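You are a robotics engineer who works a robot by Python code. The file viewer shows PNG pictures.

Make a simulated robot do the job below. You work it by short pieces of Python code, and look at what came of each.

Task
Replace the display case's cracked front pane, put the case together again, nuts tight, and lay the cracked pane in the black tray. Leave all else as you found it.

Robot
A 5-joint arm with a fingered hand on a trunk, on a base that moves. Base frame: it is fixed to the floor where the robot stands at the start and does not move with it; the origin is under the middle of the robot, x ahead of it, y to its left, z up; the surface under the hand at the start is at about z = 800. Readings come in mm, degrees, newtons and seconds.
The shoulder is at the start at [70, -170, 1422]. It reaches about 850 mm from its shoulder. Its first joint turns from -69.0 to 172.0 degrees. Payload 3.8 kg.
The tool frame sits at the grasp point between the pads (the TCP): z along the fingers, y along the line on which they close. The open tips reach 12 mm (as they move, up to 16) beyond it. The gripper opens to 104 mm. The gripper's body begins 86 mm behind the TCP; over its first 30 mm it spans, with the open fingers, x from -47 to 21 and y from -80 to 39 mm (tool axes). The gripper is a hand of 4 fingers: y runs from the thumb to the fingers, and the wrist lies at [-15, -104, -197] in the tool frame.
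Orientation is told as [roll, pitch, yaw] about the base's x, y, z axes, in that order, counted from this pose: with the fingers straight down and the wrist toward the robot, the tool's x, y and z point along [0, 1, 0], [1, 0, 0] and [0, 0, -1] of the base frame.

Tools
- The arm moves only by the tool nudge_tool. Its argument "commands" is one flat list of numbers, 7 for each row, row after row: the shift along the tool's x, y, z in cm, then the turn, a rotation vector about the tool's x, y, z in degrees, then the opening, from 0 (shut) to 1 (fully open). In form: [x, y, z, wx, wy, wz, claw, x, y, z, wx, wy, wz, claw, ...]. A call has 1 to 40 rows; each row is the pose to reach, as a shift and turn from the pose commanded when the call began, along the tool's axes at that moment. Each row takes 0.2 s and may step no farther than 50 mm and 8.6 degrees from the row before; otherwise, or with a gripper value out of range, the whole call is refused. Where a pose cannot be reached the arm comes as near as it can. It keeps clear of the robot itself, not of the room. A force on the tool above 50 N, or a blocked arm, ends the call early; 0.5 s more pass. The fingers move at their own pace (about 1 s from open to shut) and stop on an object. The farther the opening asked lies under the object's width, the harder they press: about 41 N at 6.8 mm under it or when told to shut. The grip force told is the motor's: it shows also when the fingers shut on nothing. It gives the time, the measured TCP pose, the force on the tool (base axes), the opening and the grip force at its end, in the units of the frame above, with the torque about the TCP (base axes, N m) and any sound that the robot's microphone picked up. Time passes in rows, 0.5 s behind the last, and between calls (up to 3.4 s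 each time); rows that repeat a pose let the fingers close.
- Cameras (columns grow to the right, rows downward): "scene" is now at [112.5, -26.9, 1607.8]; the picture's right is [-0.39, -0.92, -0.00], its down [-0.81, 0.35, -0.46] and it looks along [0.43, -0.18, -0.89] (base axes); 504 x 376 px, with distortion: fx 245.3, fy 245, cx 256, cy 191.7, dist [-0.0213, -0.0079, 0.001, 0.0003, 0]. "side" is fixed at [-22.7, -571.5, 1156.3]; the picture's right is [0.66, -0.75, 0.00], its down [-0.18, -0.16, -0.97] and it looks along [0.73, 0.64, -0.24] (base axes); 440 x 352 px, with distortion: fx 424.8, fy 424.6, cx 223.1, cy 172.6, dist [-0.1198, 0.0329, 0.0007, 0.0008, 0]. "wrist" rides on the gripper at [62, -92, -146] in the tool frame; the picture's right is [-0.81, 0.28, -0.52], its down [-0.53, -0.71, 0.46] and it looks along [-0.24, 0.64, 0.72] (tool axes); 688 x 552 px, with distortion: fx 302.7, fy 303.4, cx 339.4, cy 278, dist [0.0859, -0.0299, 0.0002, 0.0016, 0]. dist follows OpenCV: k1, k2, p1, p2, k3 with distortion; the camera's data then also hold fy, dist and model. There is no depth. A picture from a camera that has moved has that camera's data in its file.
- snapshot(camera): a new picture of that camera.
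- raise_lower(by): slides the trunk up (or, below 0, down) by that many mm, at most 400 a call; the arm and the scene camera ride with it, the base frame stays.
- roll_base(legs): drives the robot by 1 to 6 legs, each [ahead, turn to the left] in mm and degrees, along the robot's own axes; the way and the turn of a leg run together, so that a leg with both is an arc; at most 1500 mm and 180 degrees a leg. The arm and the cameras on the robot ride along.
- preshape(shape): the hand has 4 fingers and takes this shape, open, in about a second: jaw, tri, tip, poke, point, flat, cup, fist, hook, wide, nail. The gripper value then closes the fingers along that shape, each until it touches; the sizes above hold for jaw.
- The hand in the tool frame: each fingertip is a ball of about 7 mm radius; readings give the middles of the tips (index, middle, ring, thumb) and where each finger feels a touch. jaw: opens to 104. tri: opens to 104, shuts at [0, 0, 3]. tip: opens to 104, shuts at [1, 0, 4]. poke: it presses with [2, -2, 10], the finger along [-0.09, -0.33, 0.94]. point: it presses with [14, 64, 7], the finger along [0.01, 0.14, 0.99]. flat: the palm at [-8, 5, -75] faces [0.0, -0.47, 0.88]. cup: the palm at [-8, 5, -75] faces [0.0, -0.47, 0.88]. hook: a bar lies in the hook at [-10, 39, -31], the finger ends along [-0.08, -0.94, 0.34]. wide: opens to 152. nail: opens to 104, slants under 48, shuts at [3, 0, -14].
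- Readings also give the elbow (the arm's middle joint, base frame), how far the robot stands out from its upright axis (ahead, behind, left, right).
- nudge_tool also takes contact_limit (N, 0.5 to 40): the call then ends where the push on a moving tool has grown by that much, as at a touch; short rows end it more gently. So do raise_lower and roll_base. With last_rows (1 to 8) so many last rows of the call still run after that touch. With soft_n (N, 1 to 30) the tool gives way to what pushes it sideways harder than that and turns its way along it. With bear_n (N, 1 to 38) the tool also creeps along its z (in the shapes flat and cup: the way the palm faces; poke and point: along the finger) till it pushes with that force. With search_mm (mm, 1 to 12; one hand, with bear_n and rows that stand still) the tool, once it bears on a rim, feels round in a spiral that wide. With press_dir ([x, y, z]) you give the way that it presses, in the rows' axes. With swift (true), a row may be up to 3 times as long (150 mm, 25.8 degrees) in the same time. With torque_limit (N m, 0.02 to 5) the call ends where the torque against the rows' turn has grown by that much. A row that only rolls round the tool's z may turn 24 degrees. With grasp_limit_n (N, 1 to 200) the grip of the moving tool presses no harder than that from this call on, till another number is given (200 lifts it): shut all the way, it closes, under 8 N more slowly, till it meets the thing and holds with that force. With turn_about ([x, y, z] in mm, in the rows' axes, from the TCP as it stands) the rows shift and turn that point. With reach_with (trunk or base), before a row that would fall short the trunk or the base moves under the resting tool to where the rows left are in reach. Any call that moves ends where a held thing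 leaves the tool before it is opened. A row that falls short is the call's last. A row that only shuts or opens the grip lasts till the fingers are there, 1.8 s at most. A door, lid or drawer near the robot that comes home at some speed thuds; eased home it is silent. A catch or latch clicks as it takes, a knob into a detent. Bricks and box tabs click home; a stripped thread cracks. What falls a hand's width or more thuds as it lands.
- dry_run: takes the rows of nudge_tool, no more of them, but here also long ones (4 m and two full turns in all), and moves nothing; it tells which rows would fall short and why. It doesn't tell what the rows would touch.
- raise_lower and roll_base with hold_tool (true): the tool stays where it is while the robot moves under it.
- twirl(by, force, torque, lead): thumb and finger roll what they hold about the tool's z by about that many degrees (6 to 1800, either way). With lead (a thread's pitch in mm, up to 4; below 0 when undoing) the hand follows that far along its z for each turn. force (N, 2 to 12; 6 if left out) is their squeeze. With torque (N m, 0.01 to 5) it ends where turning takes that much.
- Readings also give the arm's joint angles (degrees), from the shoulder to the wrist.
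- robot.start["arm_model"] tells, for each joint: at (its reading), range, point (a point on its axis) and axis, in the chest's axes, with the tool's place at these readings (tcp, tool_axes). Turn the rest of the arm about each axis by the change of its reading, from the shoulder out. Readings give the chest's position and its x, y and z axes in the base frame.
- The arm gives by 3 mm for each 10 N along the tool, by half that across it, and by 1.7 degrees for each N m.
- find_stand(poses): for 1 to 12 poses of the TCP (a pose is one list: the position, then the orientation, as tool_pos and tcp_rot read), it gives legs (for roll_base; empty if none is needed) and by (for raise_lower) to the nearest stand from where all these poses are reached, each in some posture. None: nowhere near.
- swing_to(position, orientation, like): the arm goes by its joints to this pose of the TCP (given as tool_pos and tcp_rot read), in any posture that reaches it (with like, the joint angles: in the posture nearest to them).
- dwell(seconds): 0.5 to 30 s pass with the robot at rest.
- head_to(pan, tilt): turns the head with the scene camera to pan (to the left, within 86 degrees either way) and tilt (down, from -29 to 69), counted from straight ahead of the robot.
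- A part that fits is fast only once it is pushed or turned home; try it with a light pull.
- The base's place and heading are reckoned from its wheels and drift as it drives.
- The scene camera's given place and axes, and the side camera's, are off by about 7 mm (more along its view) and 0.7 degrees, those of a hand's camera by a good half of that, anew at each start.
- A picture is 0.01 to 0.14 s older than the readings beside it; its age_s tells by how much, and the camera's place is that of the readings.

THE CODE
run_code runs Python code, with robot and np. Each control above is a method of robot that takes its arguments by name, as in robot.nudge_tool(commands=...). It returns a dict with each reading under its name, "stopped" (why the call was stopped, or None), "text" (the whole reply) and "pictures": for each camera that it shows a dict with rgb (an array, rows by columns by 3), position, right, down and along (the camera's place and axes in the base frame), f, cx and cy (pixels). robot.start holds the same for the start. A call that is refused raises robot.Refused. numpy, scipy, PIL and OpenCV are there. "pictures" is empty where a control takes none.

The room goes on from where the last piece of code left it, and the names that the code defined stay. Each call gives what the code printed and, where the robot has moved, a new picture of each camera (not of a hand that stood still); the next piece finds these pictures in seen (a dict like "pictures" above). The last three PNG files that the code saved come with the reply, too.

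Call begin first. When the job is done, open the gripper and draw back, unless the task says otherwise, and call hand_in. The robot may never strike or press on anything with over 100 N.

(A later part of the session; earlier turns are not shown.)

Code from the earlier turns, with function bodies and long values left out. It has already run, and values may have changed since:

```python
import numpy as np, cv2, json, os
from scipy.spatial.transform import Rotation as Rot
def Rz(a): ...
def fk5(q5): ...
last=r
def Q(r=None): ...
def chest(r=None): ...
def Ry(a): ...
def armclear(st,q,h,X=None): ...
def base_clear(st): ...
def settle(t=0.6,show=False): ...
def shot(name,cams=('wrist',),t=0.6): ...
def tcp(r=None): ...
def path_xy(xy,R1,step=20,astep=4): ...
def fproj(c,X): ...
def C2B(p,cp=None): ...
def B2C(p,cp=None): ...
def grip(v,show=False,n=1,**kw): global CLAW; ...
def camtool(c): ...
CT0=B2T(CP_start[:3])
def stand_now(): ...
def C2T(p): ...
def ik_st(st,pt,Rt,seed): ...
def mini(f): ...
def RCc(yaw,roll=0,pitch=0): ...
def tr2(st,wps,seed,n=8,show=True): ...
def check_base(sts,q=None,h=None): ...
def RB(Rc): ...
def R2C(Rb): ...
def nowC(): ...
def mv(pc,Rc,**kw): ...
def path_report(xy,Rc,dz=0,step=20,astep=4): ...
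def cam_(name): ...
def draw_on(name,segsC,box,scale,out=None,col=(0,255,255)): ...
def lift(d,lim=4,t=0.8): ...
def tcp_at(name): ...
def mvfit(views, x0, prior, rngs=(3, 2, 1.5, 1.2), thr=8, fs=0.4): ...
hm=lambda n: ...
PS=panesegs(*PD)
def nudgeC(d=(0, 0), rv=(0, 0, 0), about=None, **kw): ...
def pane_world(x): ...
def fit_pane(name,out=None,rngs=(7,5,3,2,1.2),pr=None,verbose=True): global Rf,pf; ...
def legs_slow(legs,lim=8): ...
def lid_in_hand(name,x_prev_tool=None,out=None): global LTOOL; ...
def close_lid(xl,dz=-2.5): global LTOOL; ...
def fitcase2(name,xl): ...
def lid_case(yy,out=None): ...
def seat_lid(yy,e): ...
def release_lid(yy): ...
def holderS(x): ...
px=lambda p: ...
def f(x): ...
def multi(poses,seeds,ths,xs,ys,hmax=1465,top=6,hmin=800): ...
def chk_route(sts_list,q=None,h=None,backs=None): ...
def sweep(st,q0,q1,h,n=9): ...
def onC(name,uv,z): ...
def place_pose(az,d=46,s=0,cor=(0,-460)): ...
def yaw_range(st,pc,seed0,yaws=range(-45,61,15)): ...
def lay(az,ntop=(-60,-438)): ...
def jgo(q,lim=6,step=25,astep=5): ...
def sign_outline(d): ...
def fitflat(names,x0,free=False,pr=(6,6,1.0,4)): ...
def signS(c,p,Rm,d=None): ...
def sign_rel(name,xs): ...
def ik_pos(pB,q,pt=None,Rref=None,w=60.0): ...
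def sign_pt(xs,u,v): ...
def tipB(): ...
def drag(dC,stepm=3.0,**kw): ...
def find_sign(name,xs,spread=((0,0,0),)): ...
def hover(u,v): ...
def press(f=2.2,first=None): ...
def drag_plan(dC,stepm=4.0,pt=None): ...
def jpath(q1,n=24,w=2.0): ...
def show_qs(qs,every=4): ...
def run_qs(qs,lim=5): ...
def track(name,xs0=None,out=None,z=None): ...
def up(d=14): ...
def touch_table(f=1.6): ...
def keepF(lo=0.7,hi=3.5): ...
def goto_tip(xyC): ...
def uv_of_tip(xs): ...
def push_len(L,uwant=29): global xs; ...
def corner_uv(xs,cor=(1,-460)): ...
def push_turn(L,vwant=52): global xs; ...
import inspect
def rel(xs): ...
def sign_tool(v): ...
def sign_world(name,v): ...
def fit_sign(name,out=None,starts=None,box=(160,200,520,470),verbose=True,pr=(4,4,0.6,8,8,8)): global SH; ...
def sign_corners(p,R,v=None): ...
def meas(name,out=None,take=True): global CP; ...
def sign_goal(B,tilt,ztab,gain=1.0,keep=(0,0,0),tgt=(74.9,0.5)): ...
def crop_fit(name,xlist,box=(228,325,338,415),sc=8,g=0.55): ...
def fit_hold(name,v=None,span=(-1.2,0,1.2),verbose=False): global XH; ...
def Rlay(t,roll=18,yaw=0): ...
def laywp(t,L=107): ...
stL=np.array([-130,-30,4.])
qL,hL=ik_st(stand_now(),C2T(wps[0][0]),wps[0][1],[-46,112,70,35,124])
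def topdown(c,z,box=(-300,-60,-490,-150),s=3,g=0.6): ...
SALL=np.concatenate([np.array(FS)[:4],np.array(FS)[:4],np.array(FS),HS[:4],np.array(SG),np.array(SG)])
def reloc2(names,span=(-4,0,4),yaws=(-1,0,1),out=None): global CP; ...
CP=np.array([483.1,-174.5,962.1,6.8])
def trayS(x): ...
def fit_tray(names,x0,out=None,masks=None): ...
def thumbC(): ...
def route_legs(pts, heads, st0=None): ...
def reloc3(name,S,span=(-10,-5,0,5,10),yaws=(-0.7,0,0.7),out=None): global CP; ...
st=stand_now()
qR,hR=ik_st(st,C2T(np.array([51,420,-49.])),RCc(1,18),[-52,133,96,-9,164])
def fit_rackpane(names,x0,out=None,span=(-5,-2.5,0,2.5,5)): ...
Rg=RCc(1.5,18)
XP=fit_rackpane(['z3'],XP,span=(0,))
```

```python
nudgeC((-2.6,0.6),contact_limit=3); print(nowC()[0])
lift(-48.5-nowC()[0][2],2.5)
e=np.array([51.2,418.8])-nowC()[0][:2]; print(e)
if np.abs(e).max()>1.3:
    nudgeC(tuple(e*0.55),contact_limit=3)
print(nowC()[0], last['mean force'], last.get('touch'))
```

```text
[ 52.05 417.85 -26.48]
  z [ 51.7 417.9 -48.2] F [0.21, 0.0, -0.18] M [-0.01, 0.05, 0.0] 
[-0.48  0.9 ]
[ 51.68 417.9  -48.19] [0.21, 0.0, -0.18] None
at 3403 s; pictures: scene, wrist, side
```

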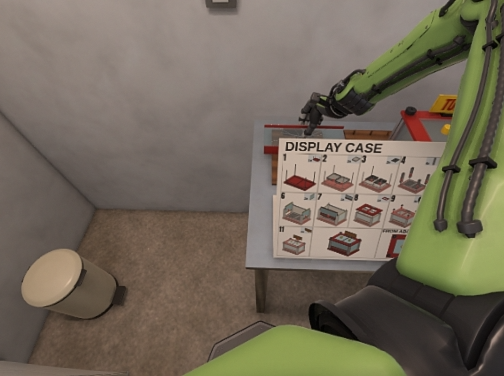

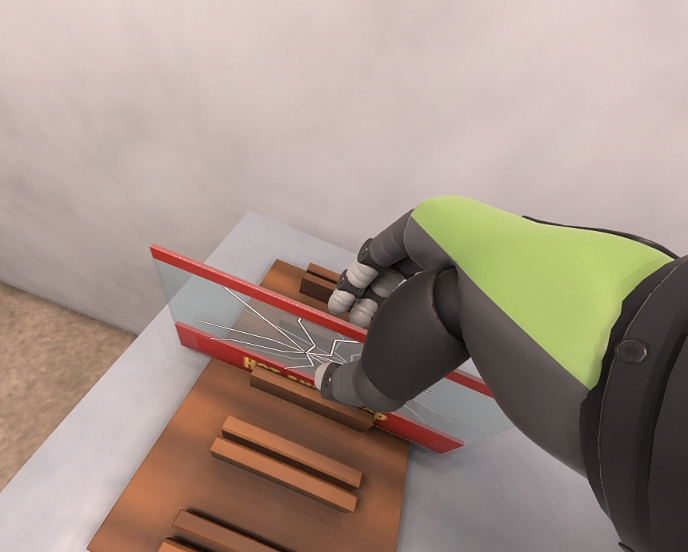

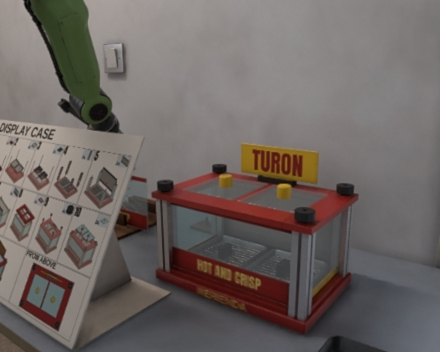

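```python
grip(0.14,grasp_limit_n=15); settle(0.5)
grip(0.08); settle(0.5); print(last.get('touch'),last['mean force'])
grip(0.0,n=3); settle(0.8); print(last['width'],last['grasp_force'],last.get('touch'),last['mean force'],last['moment'])
shot('z4',('wrist',)); XP=fit_rackpane(['z4'],XP,span=(0,))
lift(6,4); print(last['width'],last.get('touch'))
shot('z5',('wrist',)); XP2=fit_rackpane(['z5'],XP+[0,0,6,0,0,0],'t.png',span=(0,))
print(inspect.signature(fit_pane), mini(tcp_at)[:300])
```

```text
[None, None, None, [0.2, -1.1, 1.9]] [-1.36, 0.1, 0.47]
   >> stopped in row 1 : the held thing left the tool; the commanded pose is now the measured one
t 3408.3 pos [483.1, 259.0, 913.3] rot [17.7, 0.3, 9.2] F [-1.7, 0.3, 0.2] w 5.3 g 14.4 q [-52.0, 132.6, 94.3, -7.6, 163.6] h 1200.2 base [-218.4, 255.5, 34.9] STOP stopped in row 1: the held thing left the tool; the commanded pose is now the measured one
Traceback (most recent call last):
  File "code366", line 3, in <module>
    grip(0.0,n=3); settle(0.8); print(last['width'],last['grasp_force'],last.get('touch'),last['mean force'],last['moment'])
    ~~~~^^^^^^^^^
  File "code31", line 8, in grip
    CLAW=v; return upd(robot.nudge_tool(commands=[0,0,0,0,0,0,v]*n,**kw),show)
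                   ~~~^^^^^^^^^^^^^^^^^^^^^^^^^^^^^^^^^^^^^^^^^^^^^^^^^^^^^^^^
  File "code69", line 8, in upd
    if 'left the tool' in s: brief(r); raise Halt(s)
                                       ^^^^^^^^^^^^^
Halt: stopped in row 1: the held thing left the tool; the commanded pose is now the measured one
at 3408 s; pictures: scene, wrist, side
```

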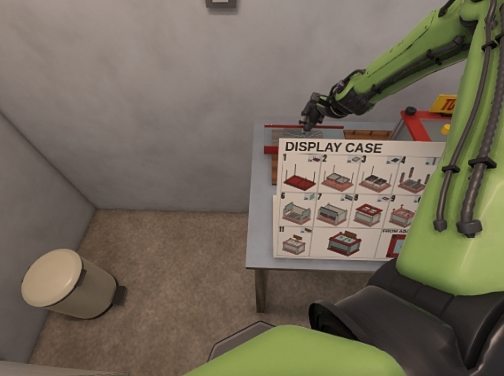

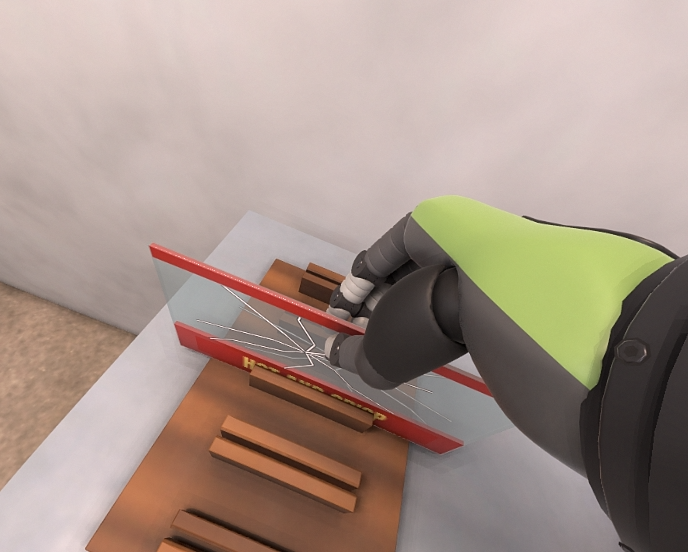

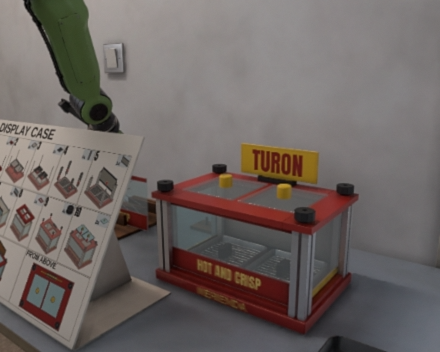

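```python
settle(1.0); print(last['width'],last['grasp_force'],last['fingertips'],last.get('touch'),last['mean force'],last['moment'])
shot('z4',('wrist',)); XP=fit_rackpane(['z4'],XP,span=(0,)); print(nowC()[0])
```

```text
5.2 15.1 [[7.9, 7.0, 4.0], [-9.4, 7.0, 3.2], [-25.3, -3.9, -64.4], [0.6, -6.1, 0.5]] [[8.4, 3.0, 3.0], [-8.3, 1.8, 2.9], None, [1.3, -0.4, 2.2]] [-1.23, -0.13, -0.12] [0.04, -0.01, 0.01]
pane [ 54.16 419.07 -34.15  -0.01   1.67   0.01] med 0.09 184 [0.14 0.36 0.19 0.13 0.06 0.06]
[ 51.92 417.49 -48.58]
at 3410 s; pictures: scene, wrist, side
```

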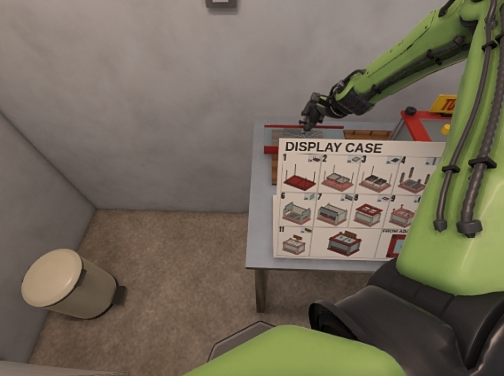

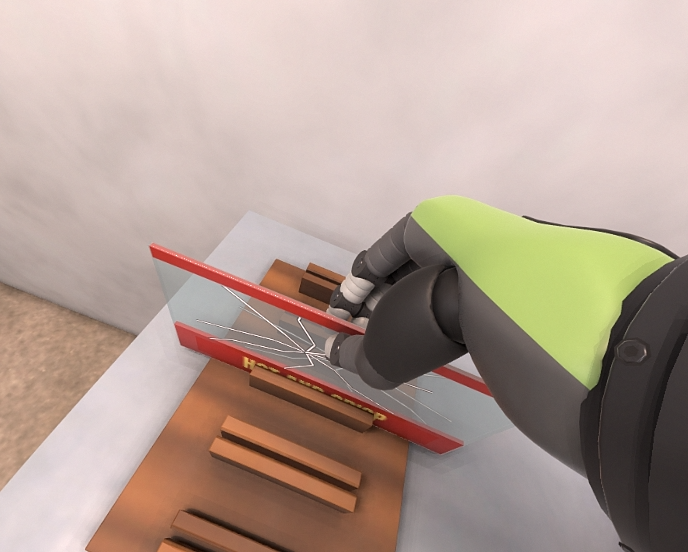

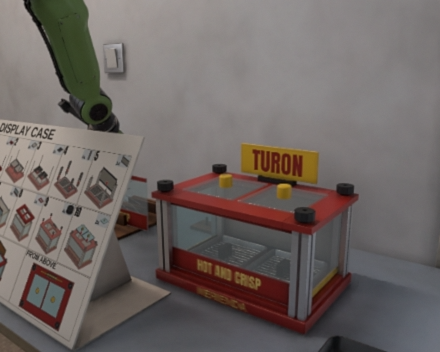

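```python
nudgeC((-1.8,0),contact_limit=3); settle(1.0); print(nowC()[0],last['mean force'],last.get('touch'))
shot('z5',('wrist',)); XP=fit_rackpane(['z5'],XP,span=(0,))
if abs(last['mean force'][0])<0.6:
    lift(6,4,1.0); print(last['width'],last.get('touch'))
    lift(10,4,1.0); print(last['width'],last.get('touch'))
    shot('z6',('wrist',)); XP2=fit_rackpane(['z6'],XP+[0,0,nowC()[0][2]+48.6,0,0,0],'t.png',span=(0,))
```

```text
[ 49.99 416.9  -48.16] [0.05, 0.74, 2.77] [[9.2, 3.6, 2.8], [-7.6, 1.4, 2.2], None, [0.9, 0.3, 1.4]]
pane [ 52.84 419.67 -35.75  -0.1    0.99  -0.09] med 0.09 185 [0.14 0.38 0.19 0.13 0.07 0.07]
  z [ 50.5 416.5 -42.8] F [0.23, 0.21, -1.13] M [0.0, -0.05, -0.01] 
5.1 [[9.2, 3.5, 3.3], [-9.4, 2.5, 2.1], None, [0.5, 0.0, 1.3]]
  z [ 49.4 416.4 -33. ] F [0.47, 0.03, -0.79] M [-0.01, 0.01, 0.0] 
5.1 [[8.8, 2.3, 3.2], [-9.4, 2.3, 3.3], None, [0.6, -0.5, 0.7]]
pane [ 50.05 417.97 -19.27  -0.22   0.38  -0.24] med 0.12 173 [0.14 0.38 0.19 0.13 0.06 0.06]
at 3418 s; pictures: scene, wrist, side, t.png
```

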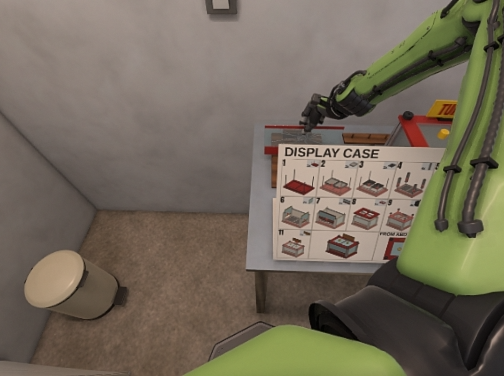

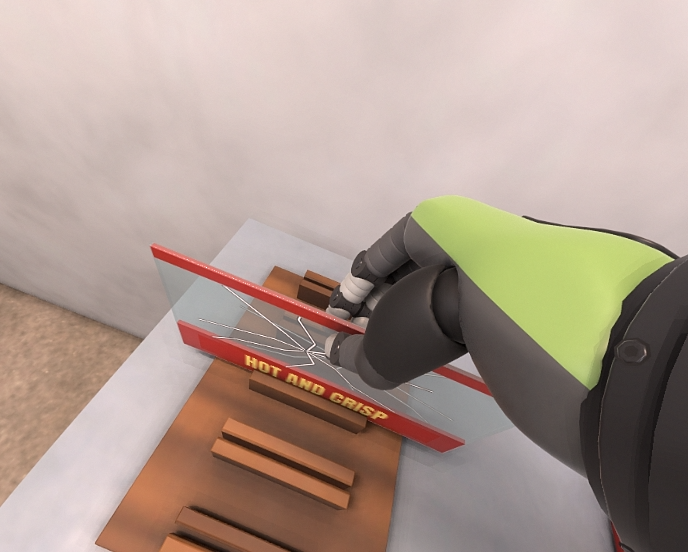

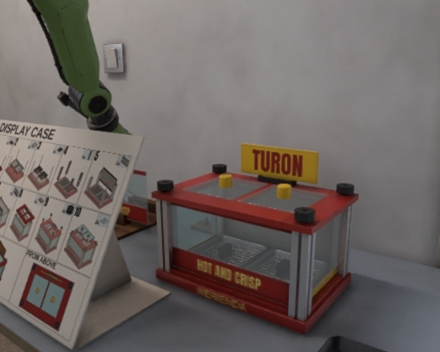

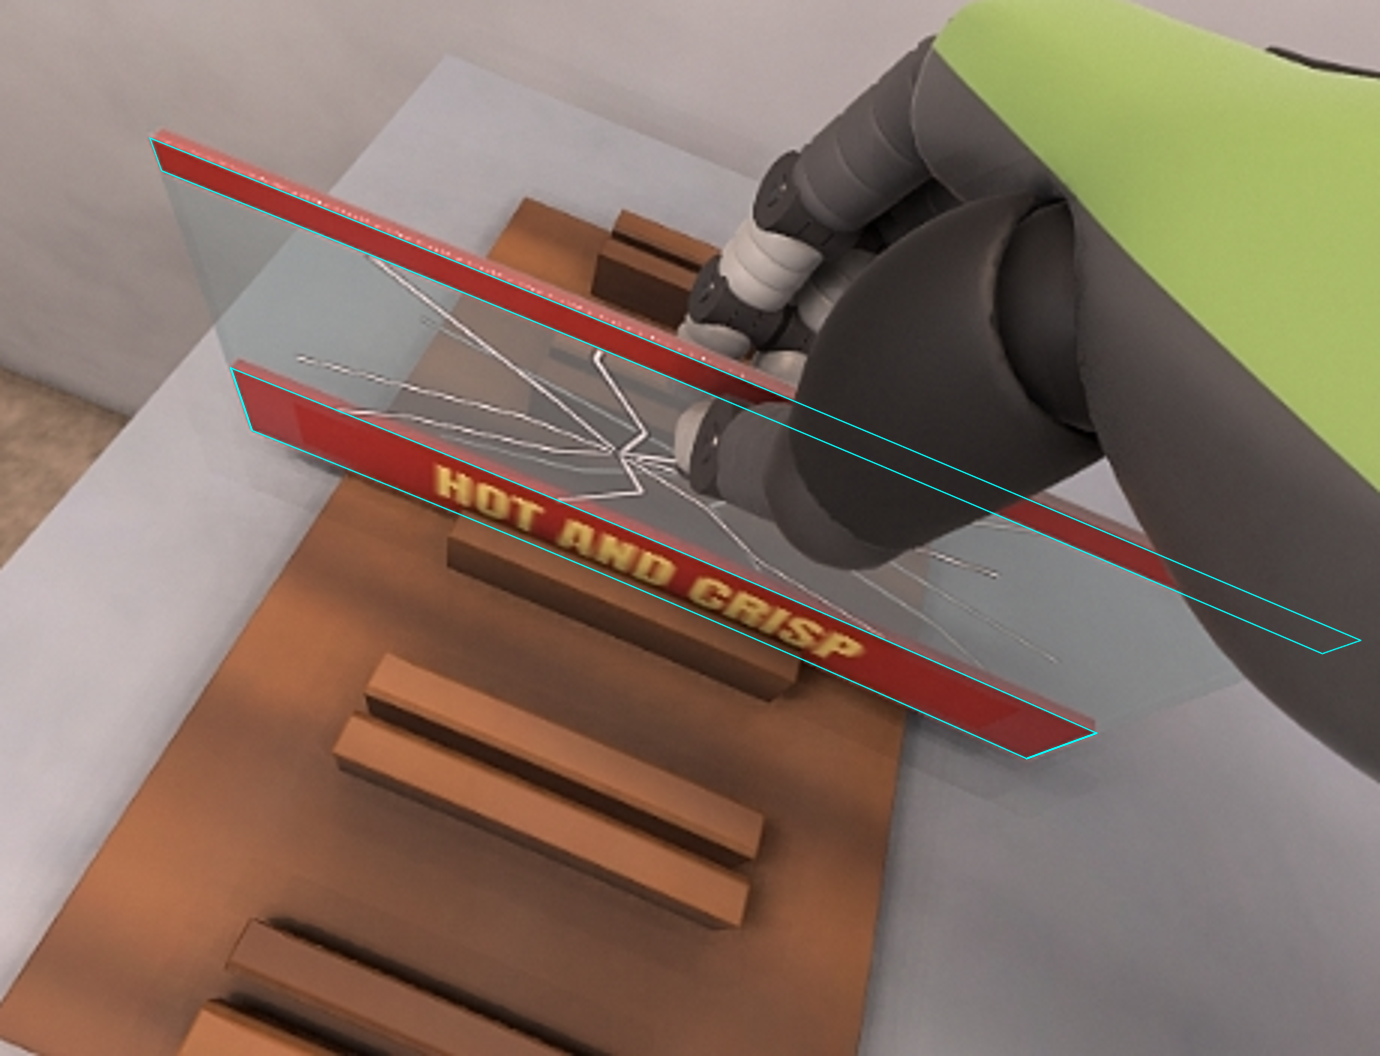

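```python
p,R=camtool(cam_('z6'))
Rp=RB(Rot.from_rotvec(np.radians(XP2[3:])).as_matrix()); pp=C2B(XP2[:3])
RP0=R.T@Rp; PP0=R.T@(pp-p)     # pane in tool
PINT=np.array([0,1.2,2.0]); PV=np.r_[RP0.T@(PINT-PP0),0,0,0]; print(PV)
def pane_tool(v):
    Rs=Rot.from_rotvec(np.radians(v[3:])).as_matrix()@RP0
    return PINT-Rs@v[:3],Rs
def pane_w(name,v):
    p,R=camtool(cam_(name)) if name else tcp()
    ps,Rs=pane_tool(v); return p+R@ps,R@Rs
PCOR=np.array([[0,116.2,-119.4],[0,-116.2,-119.4],[0,0,0],[0,116.2,0],[0,-116.2,0]])
def fit_held(name,out=None,starts=None,pr=(0.6,2,2,6,6,6),box=(100,150,560,552)):
    global PV
    c=cam_(name); m=hm(name); best=None
    def fn(v):
        p,Rm=pane_w(name,v); return np.array(PS)@Rm.T+p
    for d in (starts or [(0,0,0),(2.5,0,0),(-2.5,0,0),(0,0,2.5),(0,0,-2.5),(0,2,0),(0,-2,0)]):
        v0=PV+np.r_[0,0,0,d]; v0[0]=0
        v,med,E_,sd=mvfit([(c,fn,m)],v0,pr,rngs=(4,3,2,1.5,1.2))
        sc=len(E_[0])*np.exp(-med/0.3)
        if best is None or sc>best[0]: best=(sc,v,med,E_,sd)
    sc,v,med,E_,sd=best; PV=v
    p,Rm=pane_w(name,v); B=B2C(PCOR@Rm.T+p)
    print(name,'PV',v.round(1),'med %.2f'%med,len(E_[0]),'| botL',B[0].round(1),'botR',B[1].round(1),'top',B[2].round(1),'tilt',Rot.from_matrix(R2C(Rm)).as_rotvec(degrees=True).round(1))
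    if out: draw_on(name,B2C(fn(v).reshape(-1,3)).reshape(-1,2,3),box,3,out)
    return B,R2C(Rm)
lift(22,4); print(last['width'],last.get('touch'))
shot('z7',('wrist',)); fit_held('z7')
lift(1478-chest()[0][2],4); print(last['width'],last.get('touch'))
shot('z8',('wrist',)); fit_held('z8','t.png')
```

```text
[  0.76   1.   -17.31   0.     0.     0.  ]
  z [ 50.4 417.1 -11.8] F [0.12, 0.37, -0.73] M [-0.02, 0.04, -0.01] 
5.1 [[9.2, 3.3, 2.7], [-7.6, 2.1, 2.6], None, [1.2, 0.0, 2.6]]
z7 PV [  0.5   0.5 -18.1   1.1  -2.3   2.9] med 0.20 137 | botL [  51.2  530.9 -122.2] botR [  41.2  298.9 -111.6] top [ 51.5 420.1   2.2] tilt [-2.6  2.5 -2.5]
  z [ 50.1 416.7 229.2] F [-0.16, 0.12, -1.05] M [-0.02, 0.02, 0.01] 
4.7 [[8.9, 3.7, 2.4], [-9.0, 1.8, 2.1], None, [-0.8, -0.4, 2.3]]
z8 PV [  1.3   1.8 -17.3   3.1   0.3   3.2] med 0.10 195 | botL [ 46.8 533.8 124.1] botR [ 38.1 301.5 124.3] top [ 51.8 417.4 243.3] tilt [ 0.   4.5 -2.1]
at 3439 s; pictures: scene, wrist, side, t.png
```

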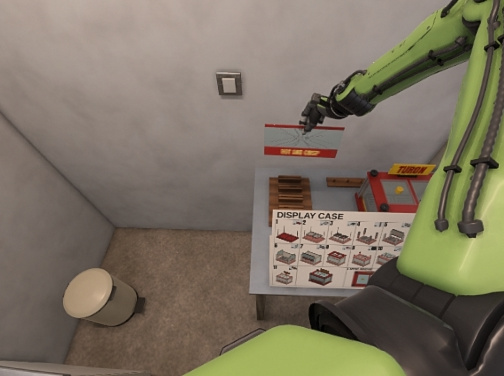

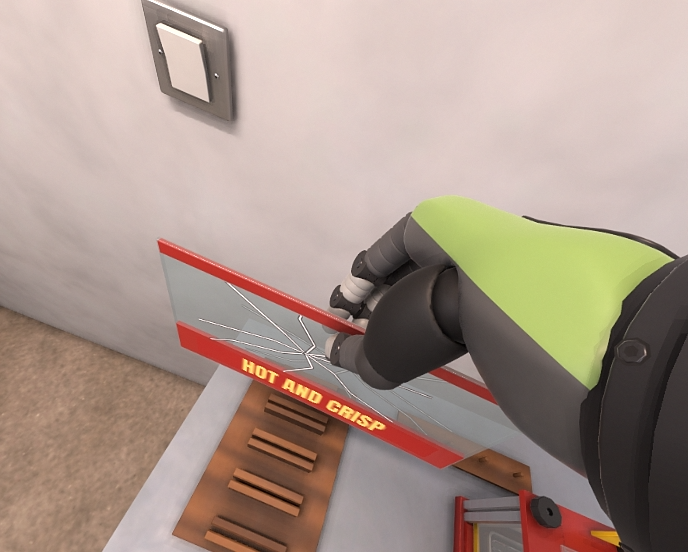

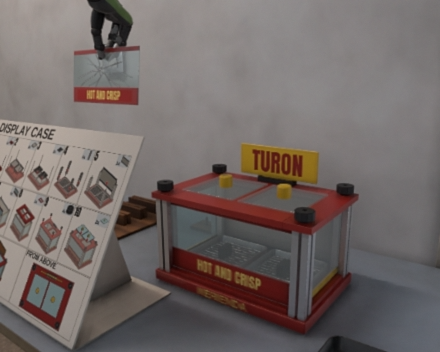

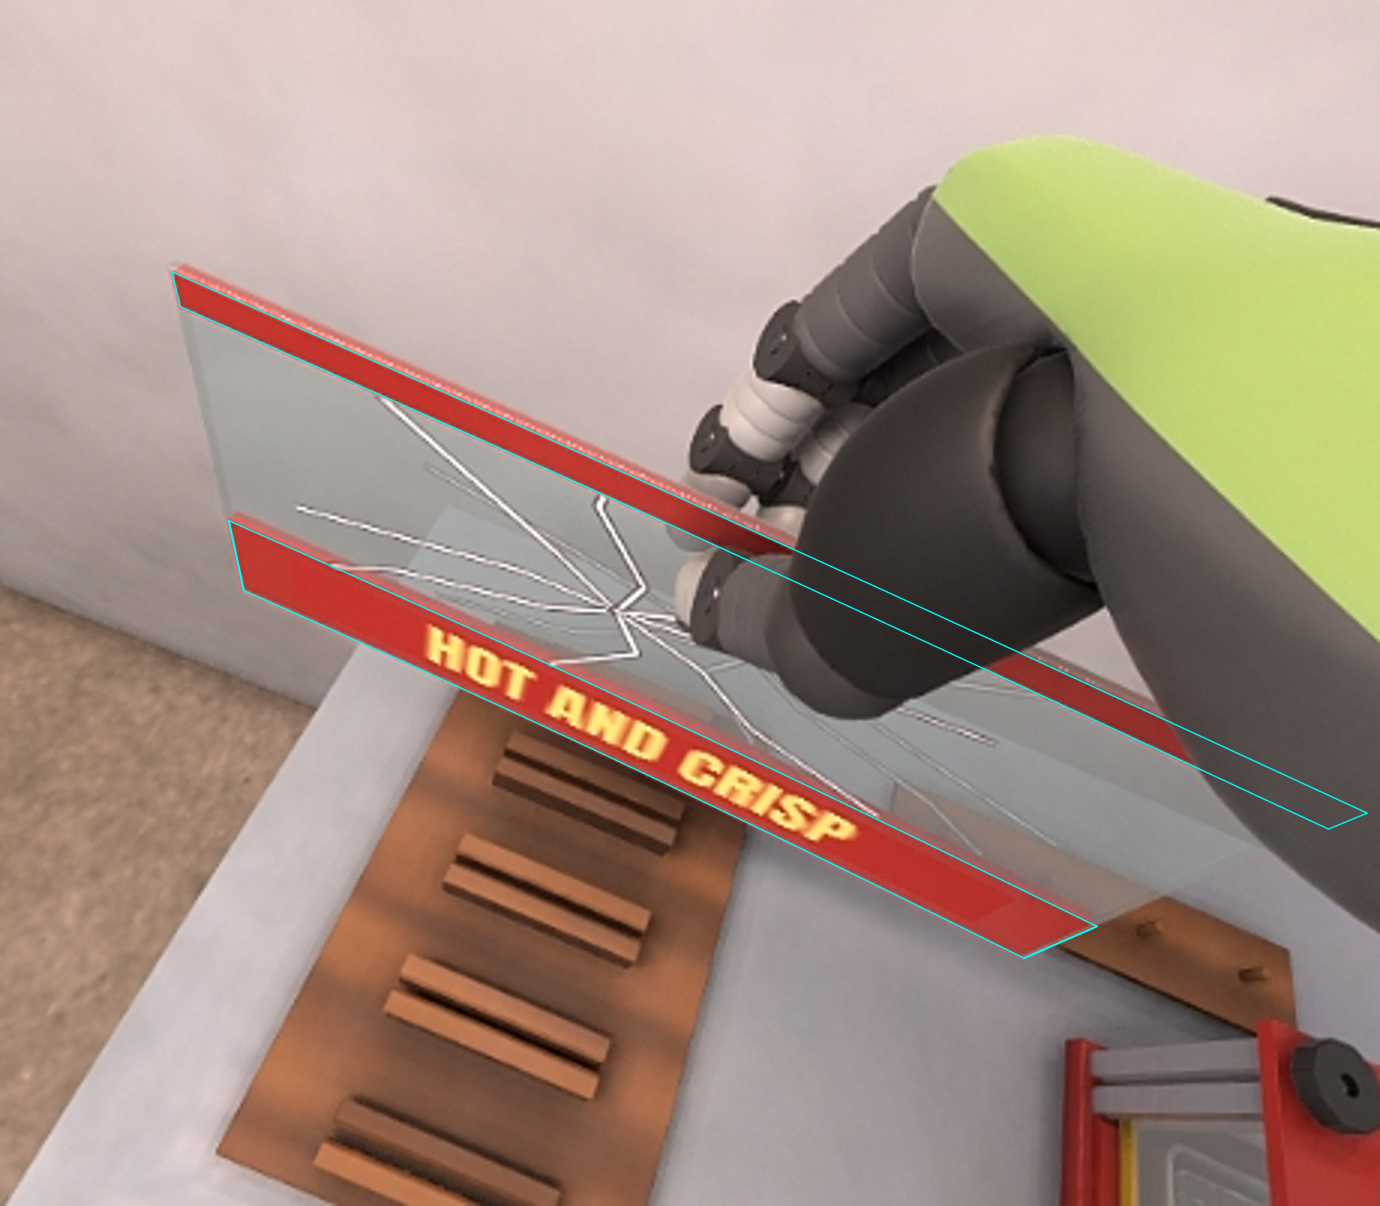

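```python
qC,hC=ik_st(stL,C2T(np.array([-65,-320,0.])),Rlay(0),qL); print(qC,hC)
def held_C(st,q,h):
    p,R=fk5(q)[:2]; Rb=Rz(st[2]); pw=Rb@p+[st[0],st[1],h]; Rw=Rb@R
    ps,Rs=pane_tool(PV); return (PCOR@Rs.T+ps)@Rw.T+pw-CT0
h=chest()[0][2]; st=stand_now()
A=np.array([held_C(st,Q()+(qC-Q())*t,h) for t in np.linspace(0,1,11)]); print('arm move',A.reshape(-1,3).min(0).round(),A.reshape(-1,3).max(0).round())
legs,sts=route_legs([(-212,259,1),(-295,-61,1),(-132,-30,0)],4)
print(np.round(legs,1)); check_base(sts,qC,h)
A=np.array([held_C(s,qC,h) for s in sts]); print('base move',A.reshape(-1,3).min(0).round(),A.reshape(-1,3).max(0).round())
print(A[::6,2].round().tolist())
```

```text
[-45.49 114.25  62.86  40.09 129.08] 1193.8039092434333
arm move [ 19. 142. 125.] [105. 531. 302.]
[[   0.    -0.2]
 [ -59.1    0. ]
 [   0.    48.3]
 [-330.6    0. ]
 [   0.   -64.7]
 [ 165.9    0. ]
 [   0.    -6.8]]
base clear 46 arm-sheet [423. 325. 224. 305. 166.] max C x 65 low z 285
base move [-225. -437.  180.] [137. 887. 302.]
[[66.0, 255.0, 301.0], [66.0, 254.0, 301.0], [60.0, 250.0, 301.0], [25.0, 232.0, 301.0], [57.0, 433.0, 301.0], [-32.0, 843.0, 301.0], [-78.0, 665.0, 301.0], [-75.0, 437.0, 301.0], [-80.0, -118.0, 301.0], [-118.0, -273.0, 301.0], [-9.0, -252.0, 301.0], [-40.0, -291.0, 301.0]]
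at 3439 s; pictures: none, as the robot has not moved
```

```python
jgo(qC,step=15,astep=3); print(last['width'],last.get('touch'))
legs_slow(legs[1:])
shot('z9',('wrist','scene')); fit_held('z9')
draw_on('z9',SALL,(0,0,688,552),2,'t.png')
```

```text
t 3446.1 pos [518.0, 101.5, 1244.4] rot [18.1, 0.4, 31.0] F [0.1, -0.2, 0.0] w 4.2 g 14.8 q [-45.8, 114.5, 62.8, 40.1, 129.4] h 1478.9 base [-218.4, 255.5, 34.9]  
q [-45.8 114.5  62.9  40.  129.4] tcp [ 66. 256. 283.] h 1479.0 F [0.08, -0.3, -1.16]
4.2 [[9.6, 4.0, 2.4], [-6.9, 1.0, 1.8], None, [0.6, 0.7, 2.0]]
stand [-212.7  257.9   27.3] tcp [ 12. 229. 284.] F [0.17, -0.2, -0.7] w 3.8
stand [-212.   259.3   77.1] tcp [-44. 863. 284.] F [-0.02, -0.2, -1.19] w 4.1
stand [-281.8  -48.1   77.5] tcp [-117.  558.  284.] F [0.11, 0.03, -0.9] w 3.8
stand [-283.   -49.1   13.8] tcp [-138. -237.  285.] F [-0.06, 0.08, -1.0] w 4.6
stand [-118.2   -9.4   13.9] tcp [  28. -195.  284.] F [0.33, -0.28, -1.1] w 4.7
stand [-117.5   -9.2    7. ] tcp [ -27. -269.  284.] F [0.05, -0.08, -0.89] w 4.7
z9 PV [  0.4   1.2 -16.4   4.2  -0.7   3.8] med 0.07 196 | botL [ -33.4 -151.8  176.6] botR [ -37.3 -384.1  180.3] top [ -23.  -266.2  297.2] tilt [-0.9  5.9 -1. ]
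at 3482 s; pictures: scene, wrist, side, t.png
```

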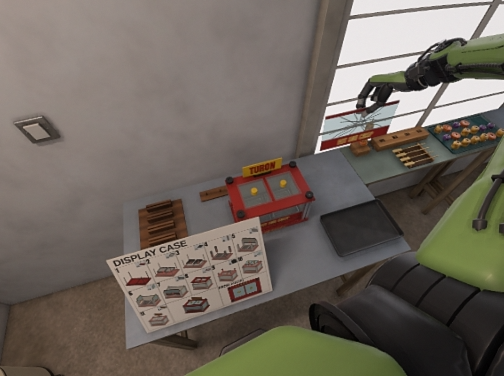

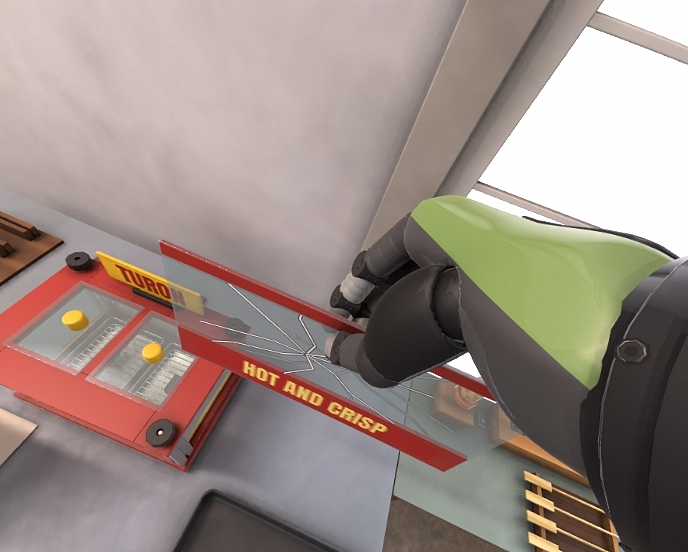

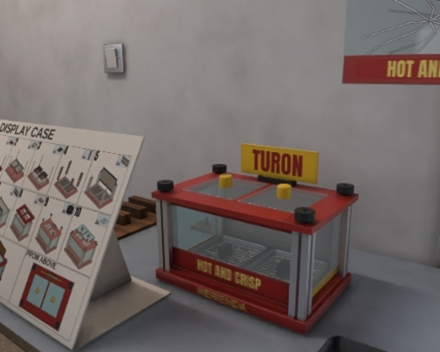

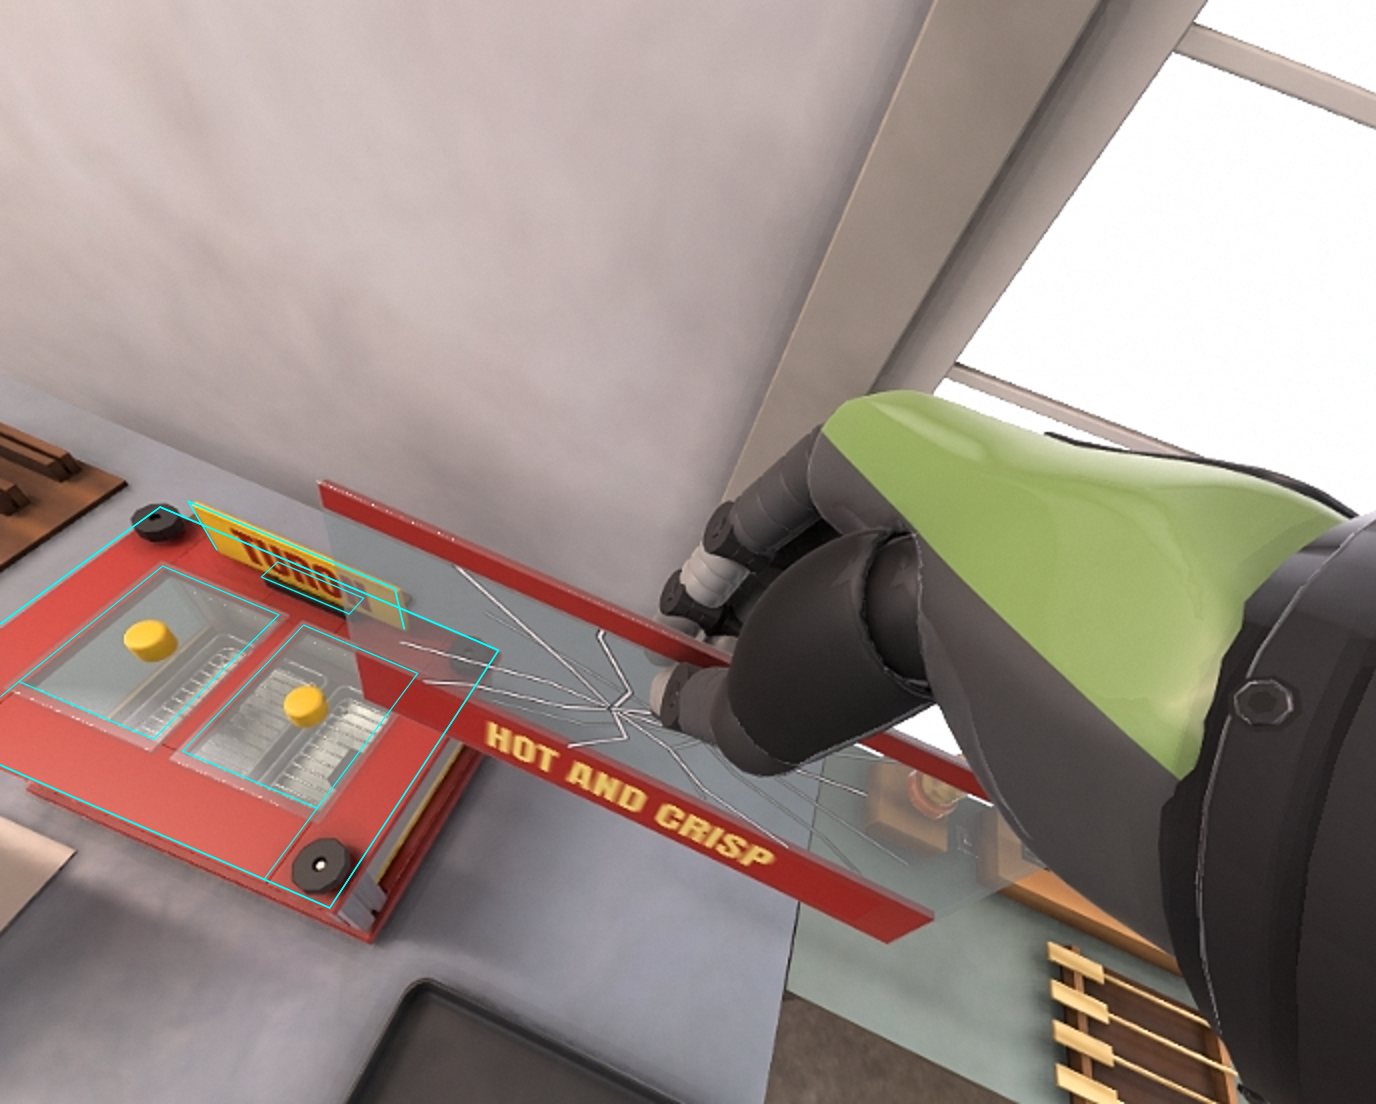

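```python
def pmask(name):
    c=cam_(name); m=hm(name).copy().astype(np.uint8)
    p,Rm=pane_w(name,PV)
    O=np.array([[0,116.2,0],[0,116.2,-119.4],[0,-116.2,-119.4],[0,-116.2,0]])
    pts=np.concatenate([np.linspace(O[i],O[(i+1)%4],8) for i in range(4)])
    cv2.fillPoly(m,[np.round(fproj(c,pts@Rm.T+p)).astype(np.int32)],1)
    return cv2.dilate(m,np.ones((9,9),np.uint8))
def reloc4(name,S=SALL,span=(-4,0,4),yaws=(-0.7,0,0.7)):
    global CP
    views=[(cam_(name),lambda x: S@Rz(x[3]).T+x[:3],pmask(name))]; best=None
    for dx in span:
        for dy in span:
            for da in yaws:
                x,med,E,sd=mvfit(views,np.r_[CP[0]+dx,CP[1]+dy,961.5,CP[3]+da],(5,5,0.3,1.0),rngs=(3,2,1.2))
                n=sum(len(e) for e in E); sc=n*np.exp(-med/0.6)
                if best is None or sc>best[0]: best=(sc,x,med,n)
    print('case',best[1].round(2),'med %.2f'%best[2],best[3],'shift',(best[1]-CP).round(1))
    CP=np.array([best[1][0],best[1][1],962.1,best[1][3]])
reloc4('z9'); print(stand_now())
def pane_goal(bm,t,yaw=-0.5,v=None):
    ps,Rs=pane_tool(PV if v is None else v)
    Rp=Rz(yaw)@Ry(-t); R=Rp@Rs.T
    top=np.array(bm)+Rp@[0,0,119.4]
    return top-R@ps,R
w=[list(pane_goal((-125,-320,-159),t)) for t in (0,10,18,25)]
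a=tr2(stand_now(),w,Q(),n=2)
p1,R1=pane_goal((-135,-320,-80),10); path_report(p1[:2],R1)
```

```text
case [ 482.18 -166.58  962.85    7.45] med 0.16 550 shift [-6.1 -4.8  0.7 -0.3]
[-111.91   -8.4     7.34]
   [-126. -320.  -54.] h 1257 q [-45.  92.  63.  39. 107.] mg 21 el [-434. -274.  281.] wr [-243. -405.  116.]
   [-144. -319.  -56.] h 1290 q [-38.  79.  63.  39.  93.] mg 28 el [-478. -274.  260.] wr [-289. -405.   92.]
   [-158. -319.  -60.] h 1313 q [-32.  70.  58.  44.  82.] mg 34 el [-501. -262.  236.] wr [-322. -405.   67.]
   [-170. -319.  -64.] h 1329 q [-27.  63.  51.  51.  74.] mg 39 el [-510. -246.  214.] wr [-348. -405.   41.]
path z 284.0 123.0 284.0 123.0 sheet [473. 470. 392. 402. 362.] mg 20 q [-38.  78.  62.  39.  91.]
at 3482 s; pictures: none, as the robot has not moved
```

```python
mv(p1[:2],R1,contact_limit=3); settle(0.6)
lift(p1[2]-nowC()[0][2],3); print(last['width'],last.get('touch'))
shot('a0',('wrist','scene')); B,Rm=fit_held('a0','t.png')
XT=fit_tray(['a0'],np.r_[C2B([-186.1,-319.4,-140.1]),CP[3]-0.5],'t2.png',masks=[pmask('a0')])
```

```text
at [-155.4 -320.7  122.1] q [-38.  78.  62.  39.  92.] h 1479 F [-0.7, 0.0, -1.6]
  z [-155.3 -320.5   22.9] F [-0.14, 0.1, -0.97] M [0.02, 0.03, 0.0] 
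3.0 [[9.2, 3.0, 3.5], [-8.8, 2.2, 2.2], None, [-0.4, 0.4, 2.3]]
a0 PV [  0.7   1.3 -15.9   6.   -0.7   2.6] med 0.19 192 | botL [-139.8 -201.9  -81.9] botR [-136.1 -434.3  -83. ] top [-155.9 -318.9   35.6] tilt [ 0.3 -8.7  0.9]
tray [-186.1 -318.7 -140.1] yaw -0.25 med 0.08 49 [3.97 0.51 0.16 0.08]
at 3501 s; pictures: scene, wrist, side, t.png, t2.png
```

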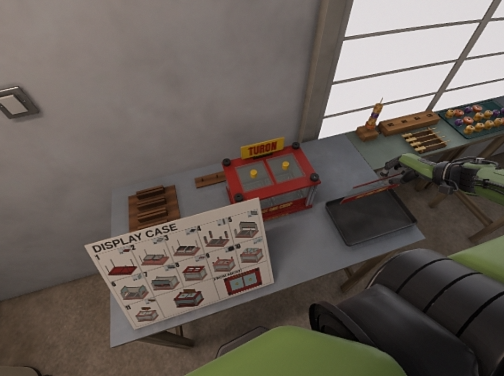

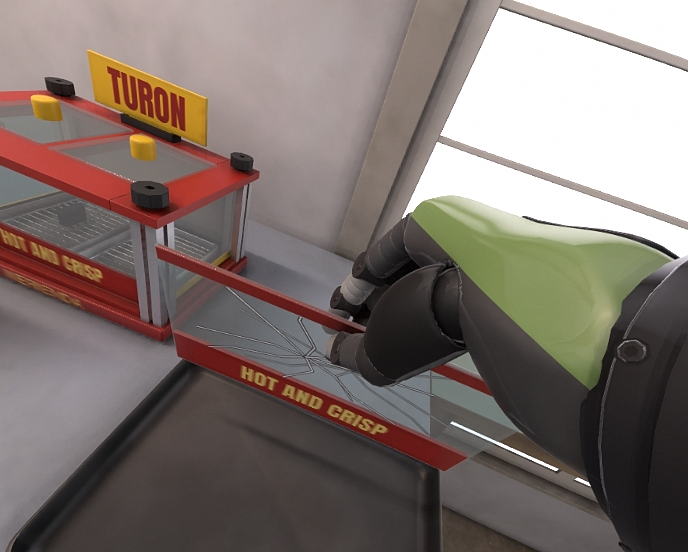

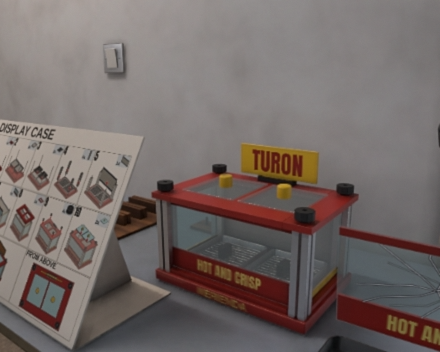

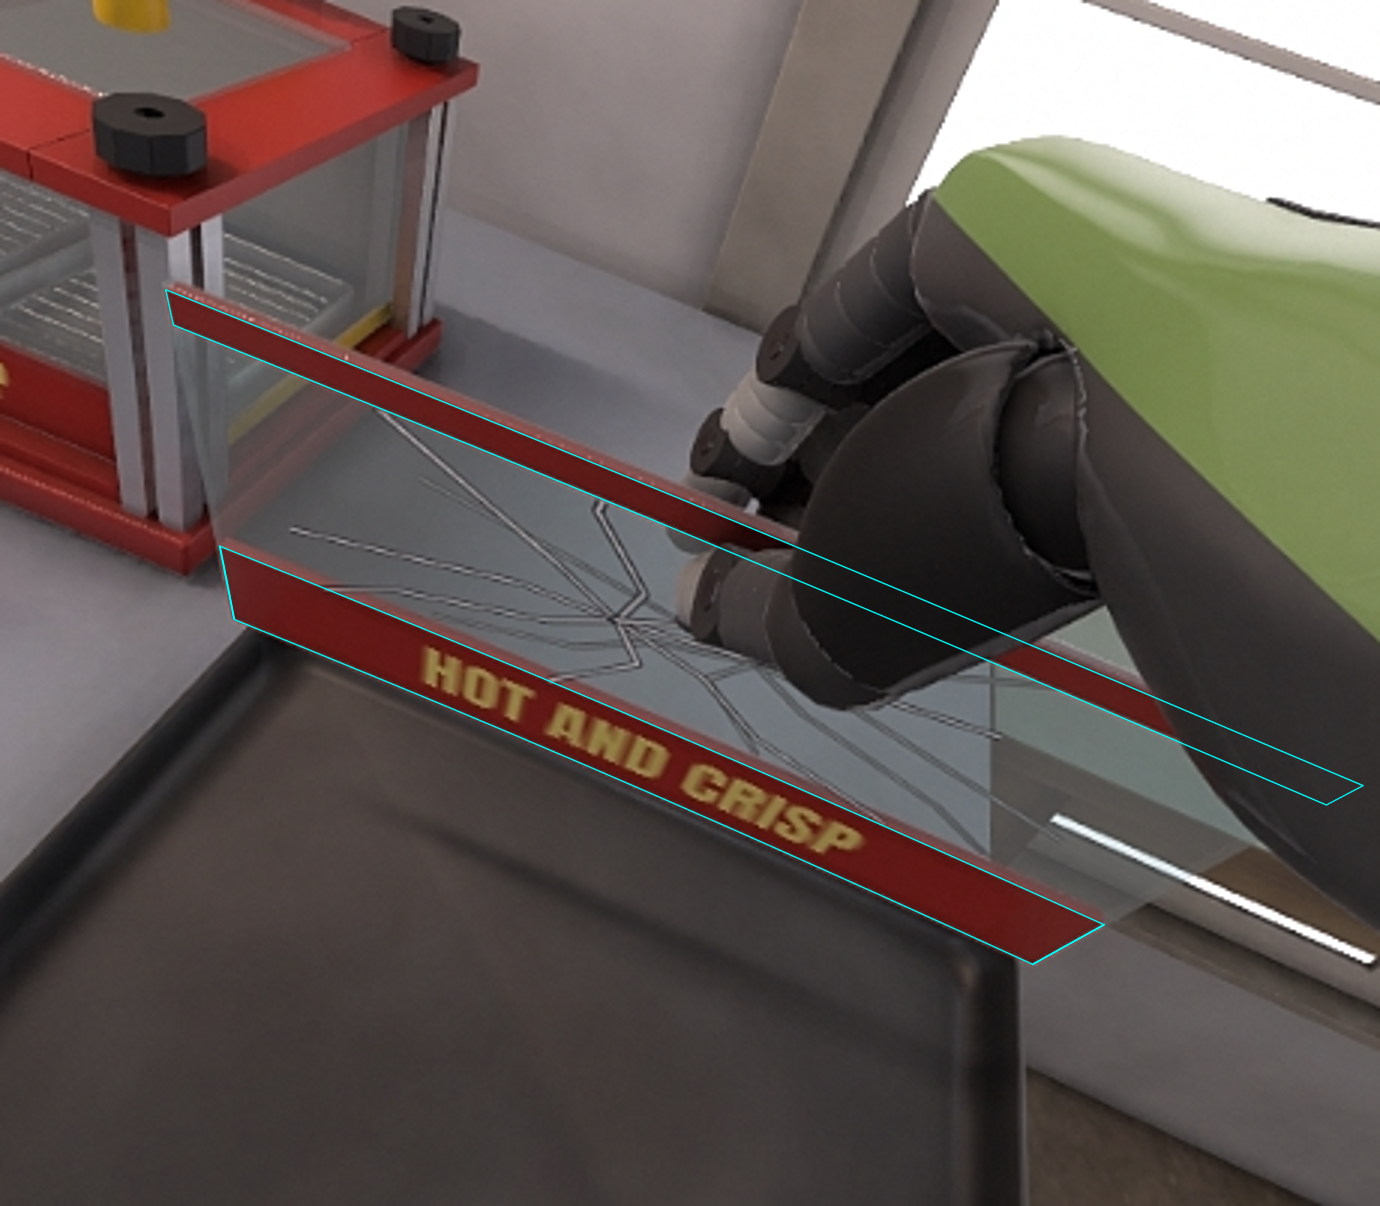

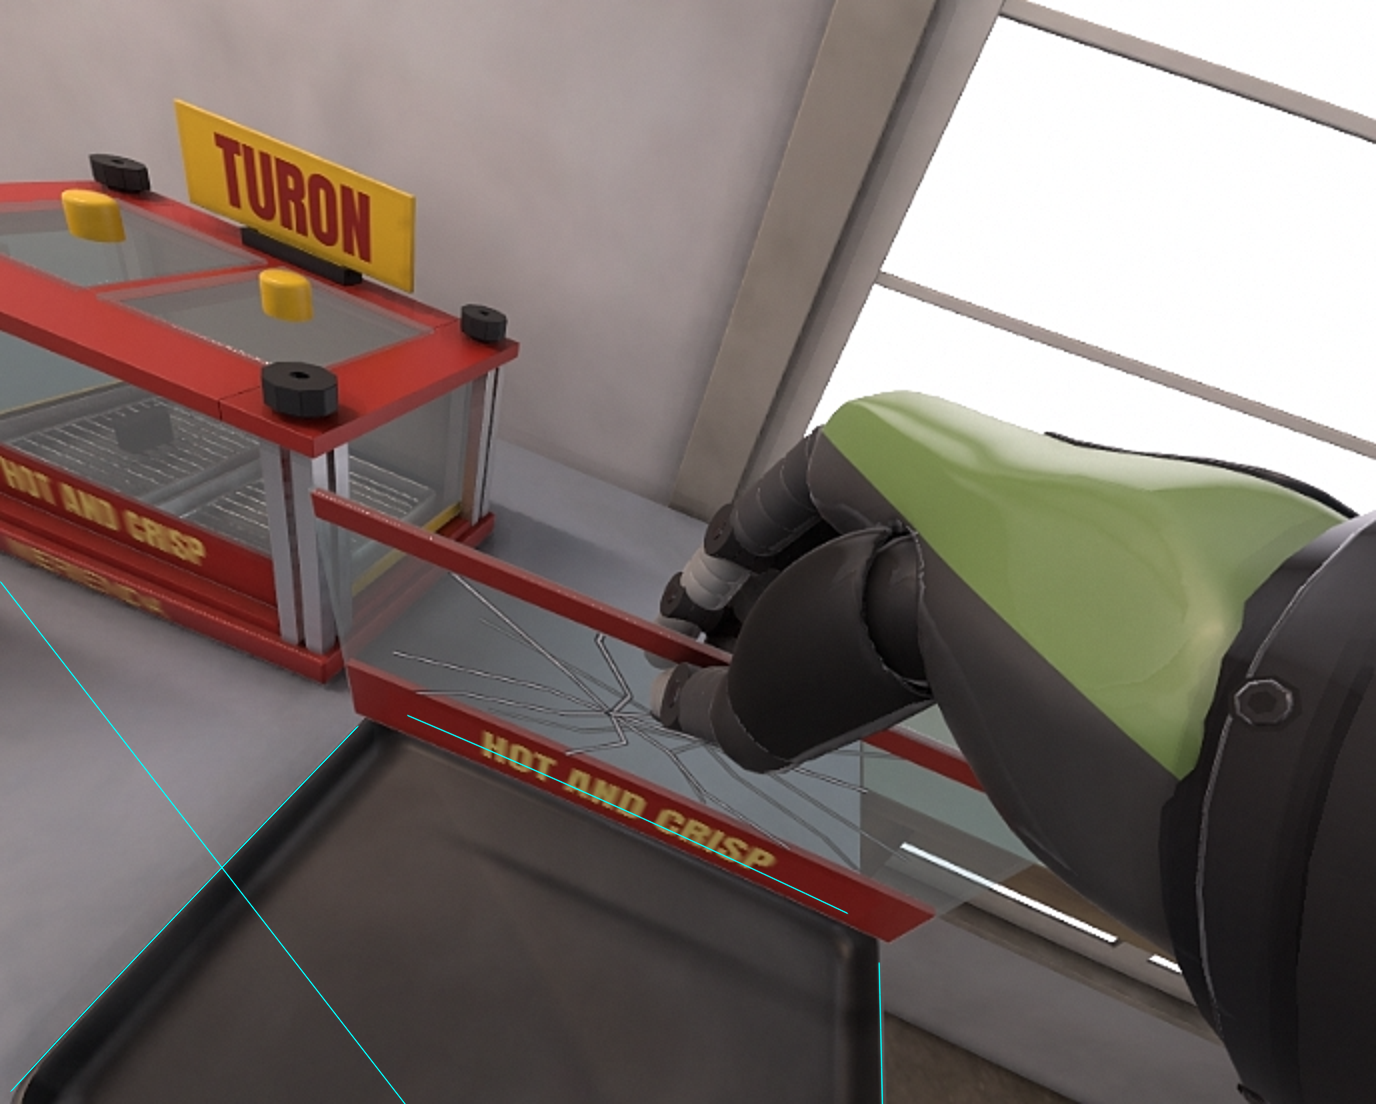

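```python
XT=fit_tray(['a0','z9'],np.r_[C2B([-186.1,-319.4,-140.1]),CP[3]-0.5],masks=[pmask('a0'),pmask('z9')])
p1,R1=pane_goal((-113,-319.4,-125),22); print(p1, 'tool tilt',np.degrees(np.arctan2(R1[2,1],R1[0,1])))
path_report(p1[:2],R1)
qs,ps=path_xy(C2B(p1)[:2],RB(R1),8,2)
pl,Rs=pane_tool(PV)
for p,R in ps[::3]+[ps[-1]]:
    Bc=B2C((PCOR@Rs.T+pl)@R.T+p); print(Bc[:2].round().tolist())
```

```text
tray [-186.3 -318.7 -140.1] yaw -0.35 med 0.08 94 [0.09 0.07 0.16 0.06]
[-153.02 -318.44  -27.66] tool tilt 28.787591149094233
path z 22.0 -3.0 22.0 -3.0 sheet [396. 435. 387. 380. 378.] mg 28 q [-27.  65.  55.  46.  78.]
[[-139.0, -206.0, -82.0], [-136.0, -438.0, -81.0]]
[[-127.0, -204.0, -91.0], [-126.0, -437.0, -89.0]]
[[-116.0, -204.0, -98.0], [-117.0, -436.0, -98.0]]
[[-112.0, -203.0, -100.0], [-114.0, -436.0, -100.0]]
at 3501 s; pictures: none, as the robot has not moved
```

```python
mv(p1[:2],R1,contact_limit=3); settle(0.6)
shot('a1',('wrist',)); B,Rm=fit_held('a1')
lift(-135-B[:2,2].min(),2.5); print(last['width'],last.get('touch'))
shot('a2',('wrist','scene')); B,Rm=fit_held('a2','t.png')
XT=fit_tray(['a2'],XT,'t2.png',masks=[pmask('a2')])
```

```text
at [-153.8 -319.4   -2.2] q [-27.  65.  54.  46.  78.] h 1379 F [0.1, 0.1, -1.2]
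a1 PV [  0.7   0.5 -15.9   7.1  -1.1   3.2] med 0.08 195 | botL [-113.4 -200.9  -99.5] botR [-116.1 -433.3 -100.9] top [-157.2 -317.2   11.4] tilt [  0.2 -20.8  -0.7]
  z [-154.5 -318.7  -35.8] F [-0.06, -0.15, -1.08] M [0.02, 0.02, 0.0] 
3.5 [[9.2, 3.5, 3.0], [-7.6, 2.3, 2.1], None, [0.2, -0.2, 1.2]]
a2 PV [  1.6   1.6 -16.9   9.1   0.8   3.5] med 0.18 195 | botL [-121.7 -198.1 -132. ] botR [-119.6 -430.4 -139.3] top [-158.9 -318.1  -22.6] tilt [  1.9 -18.7   0.2]
tray [-186.3 -319.8 -139.1] yaw -0.24 med 0.09 36 [3.97 0.52 0.12 0.12]
at 3509 s; pictures: scene, wrist, side, t.png, t2.png
```

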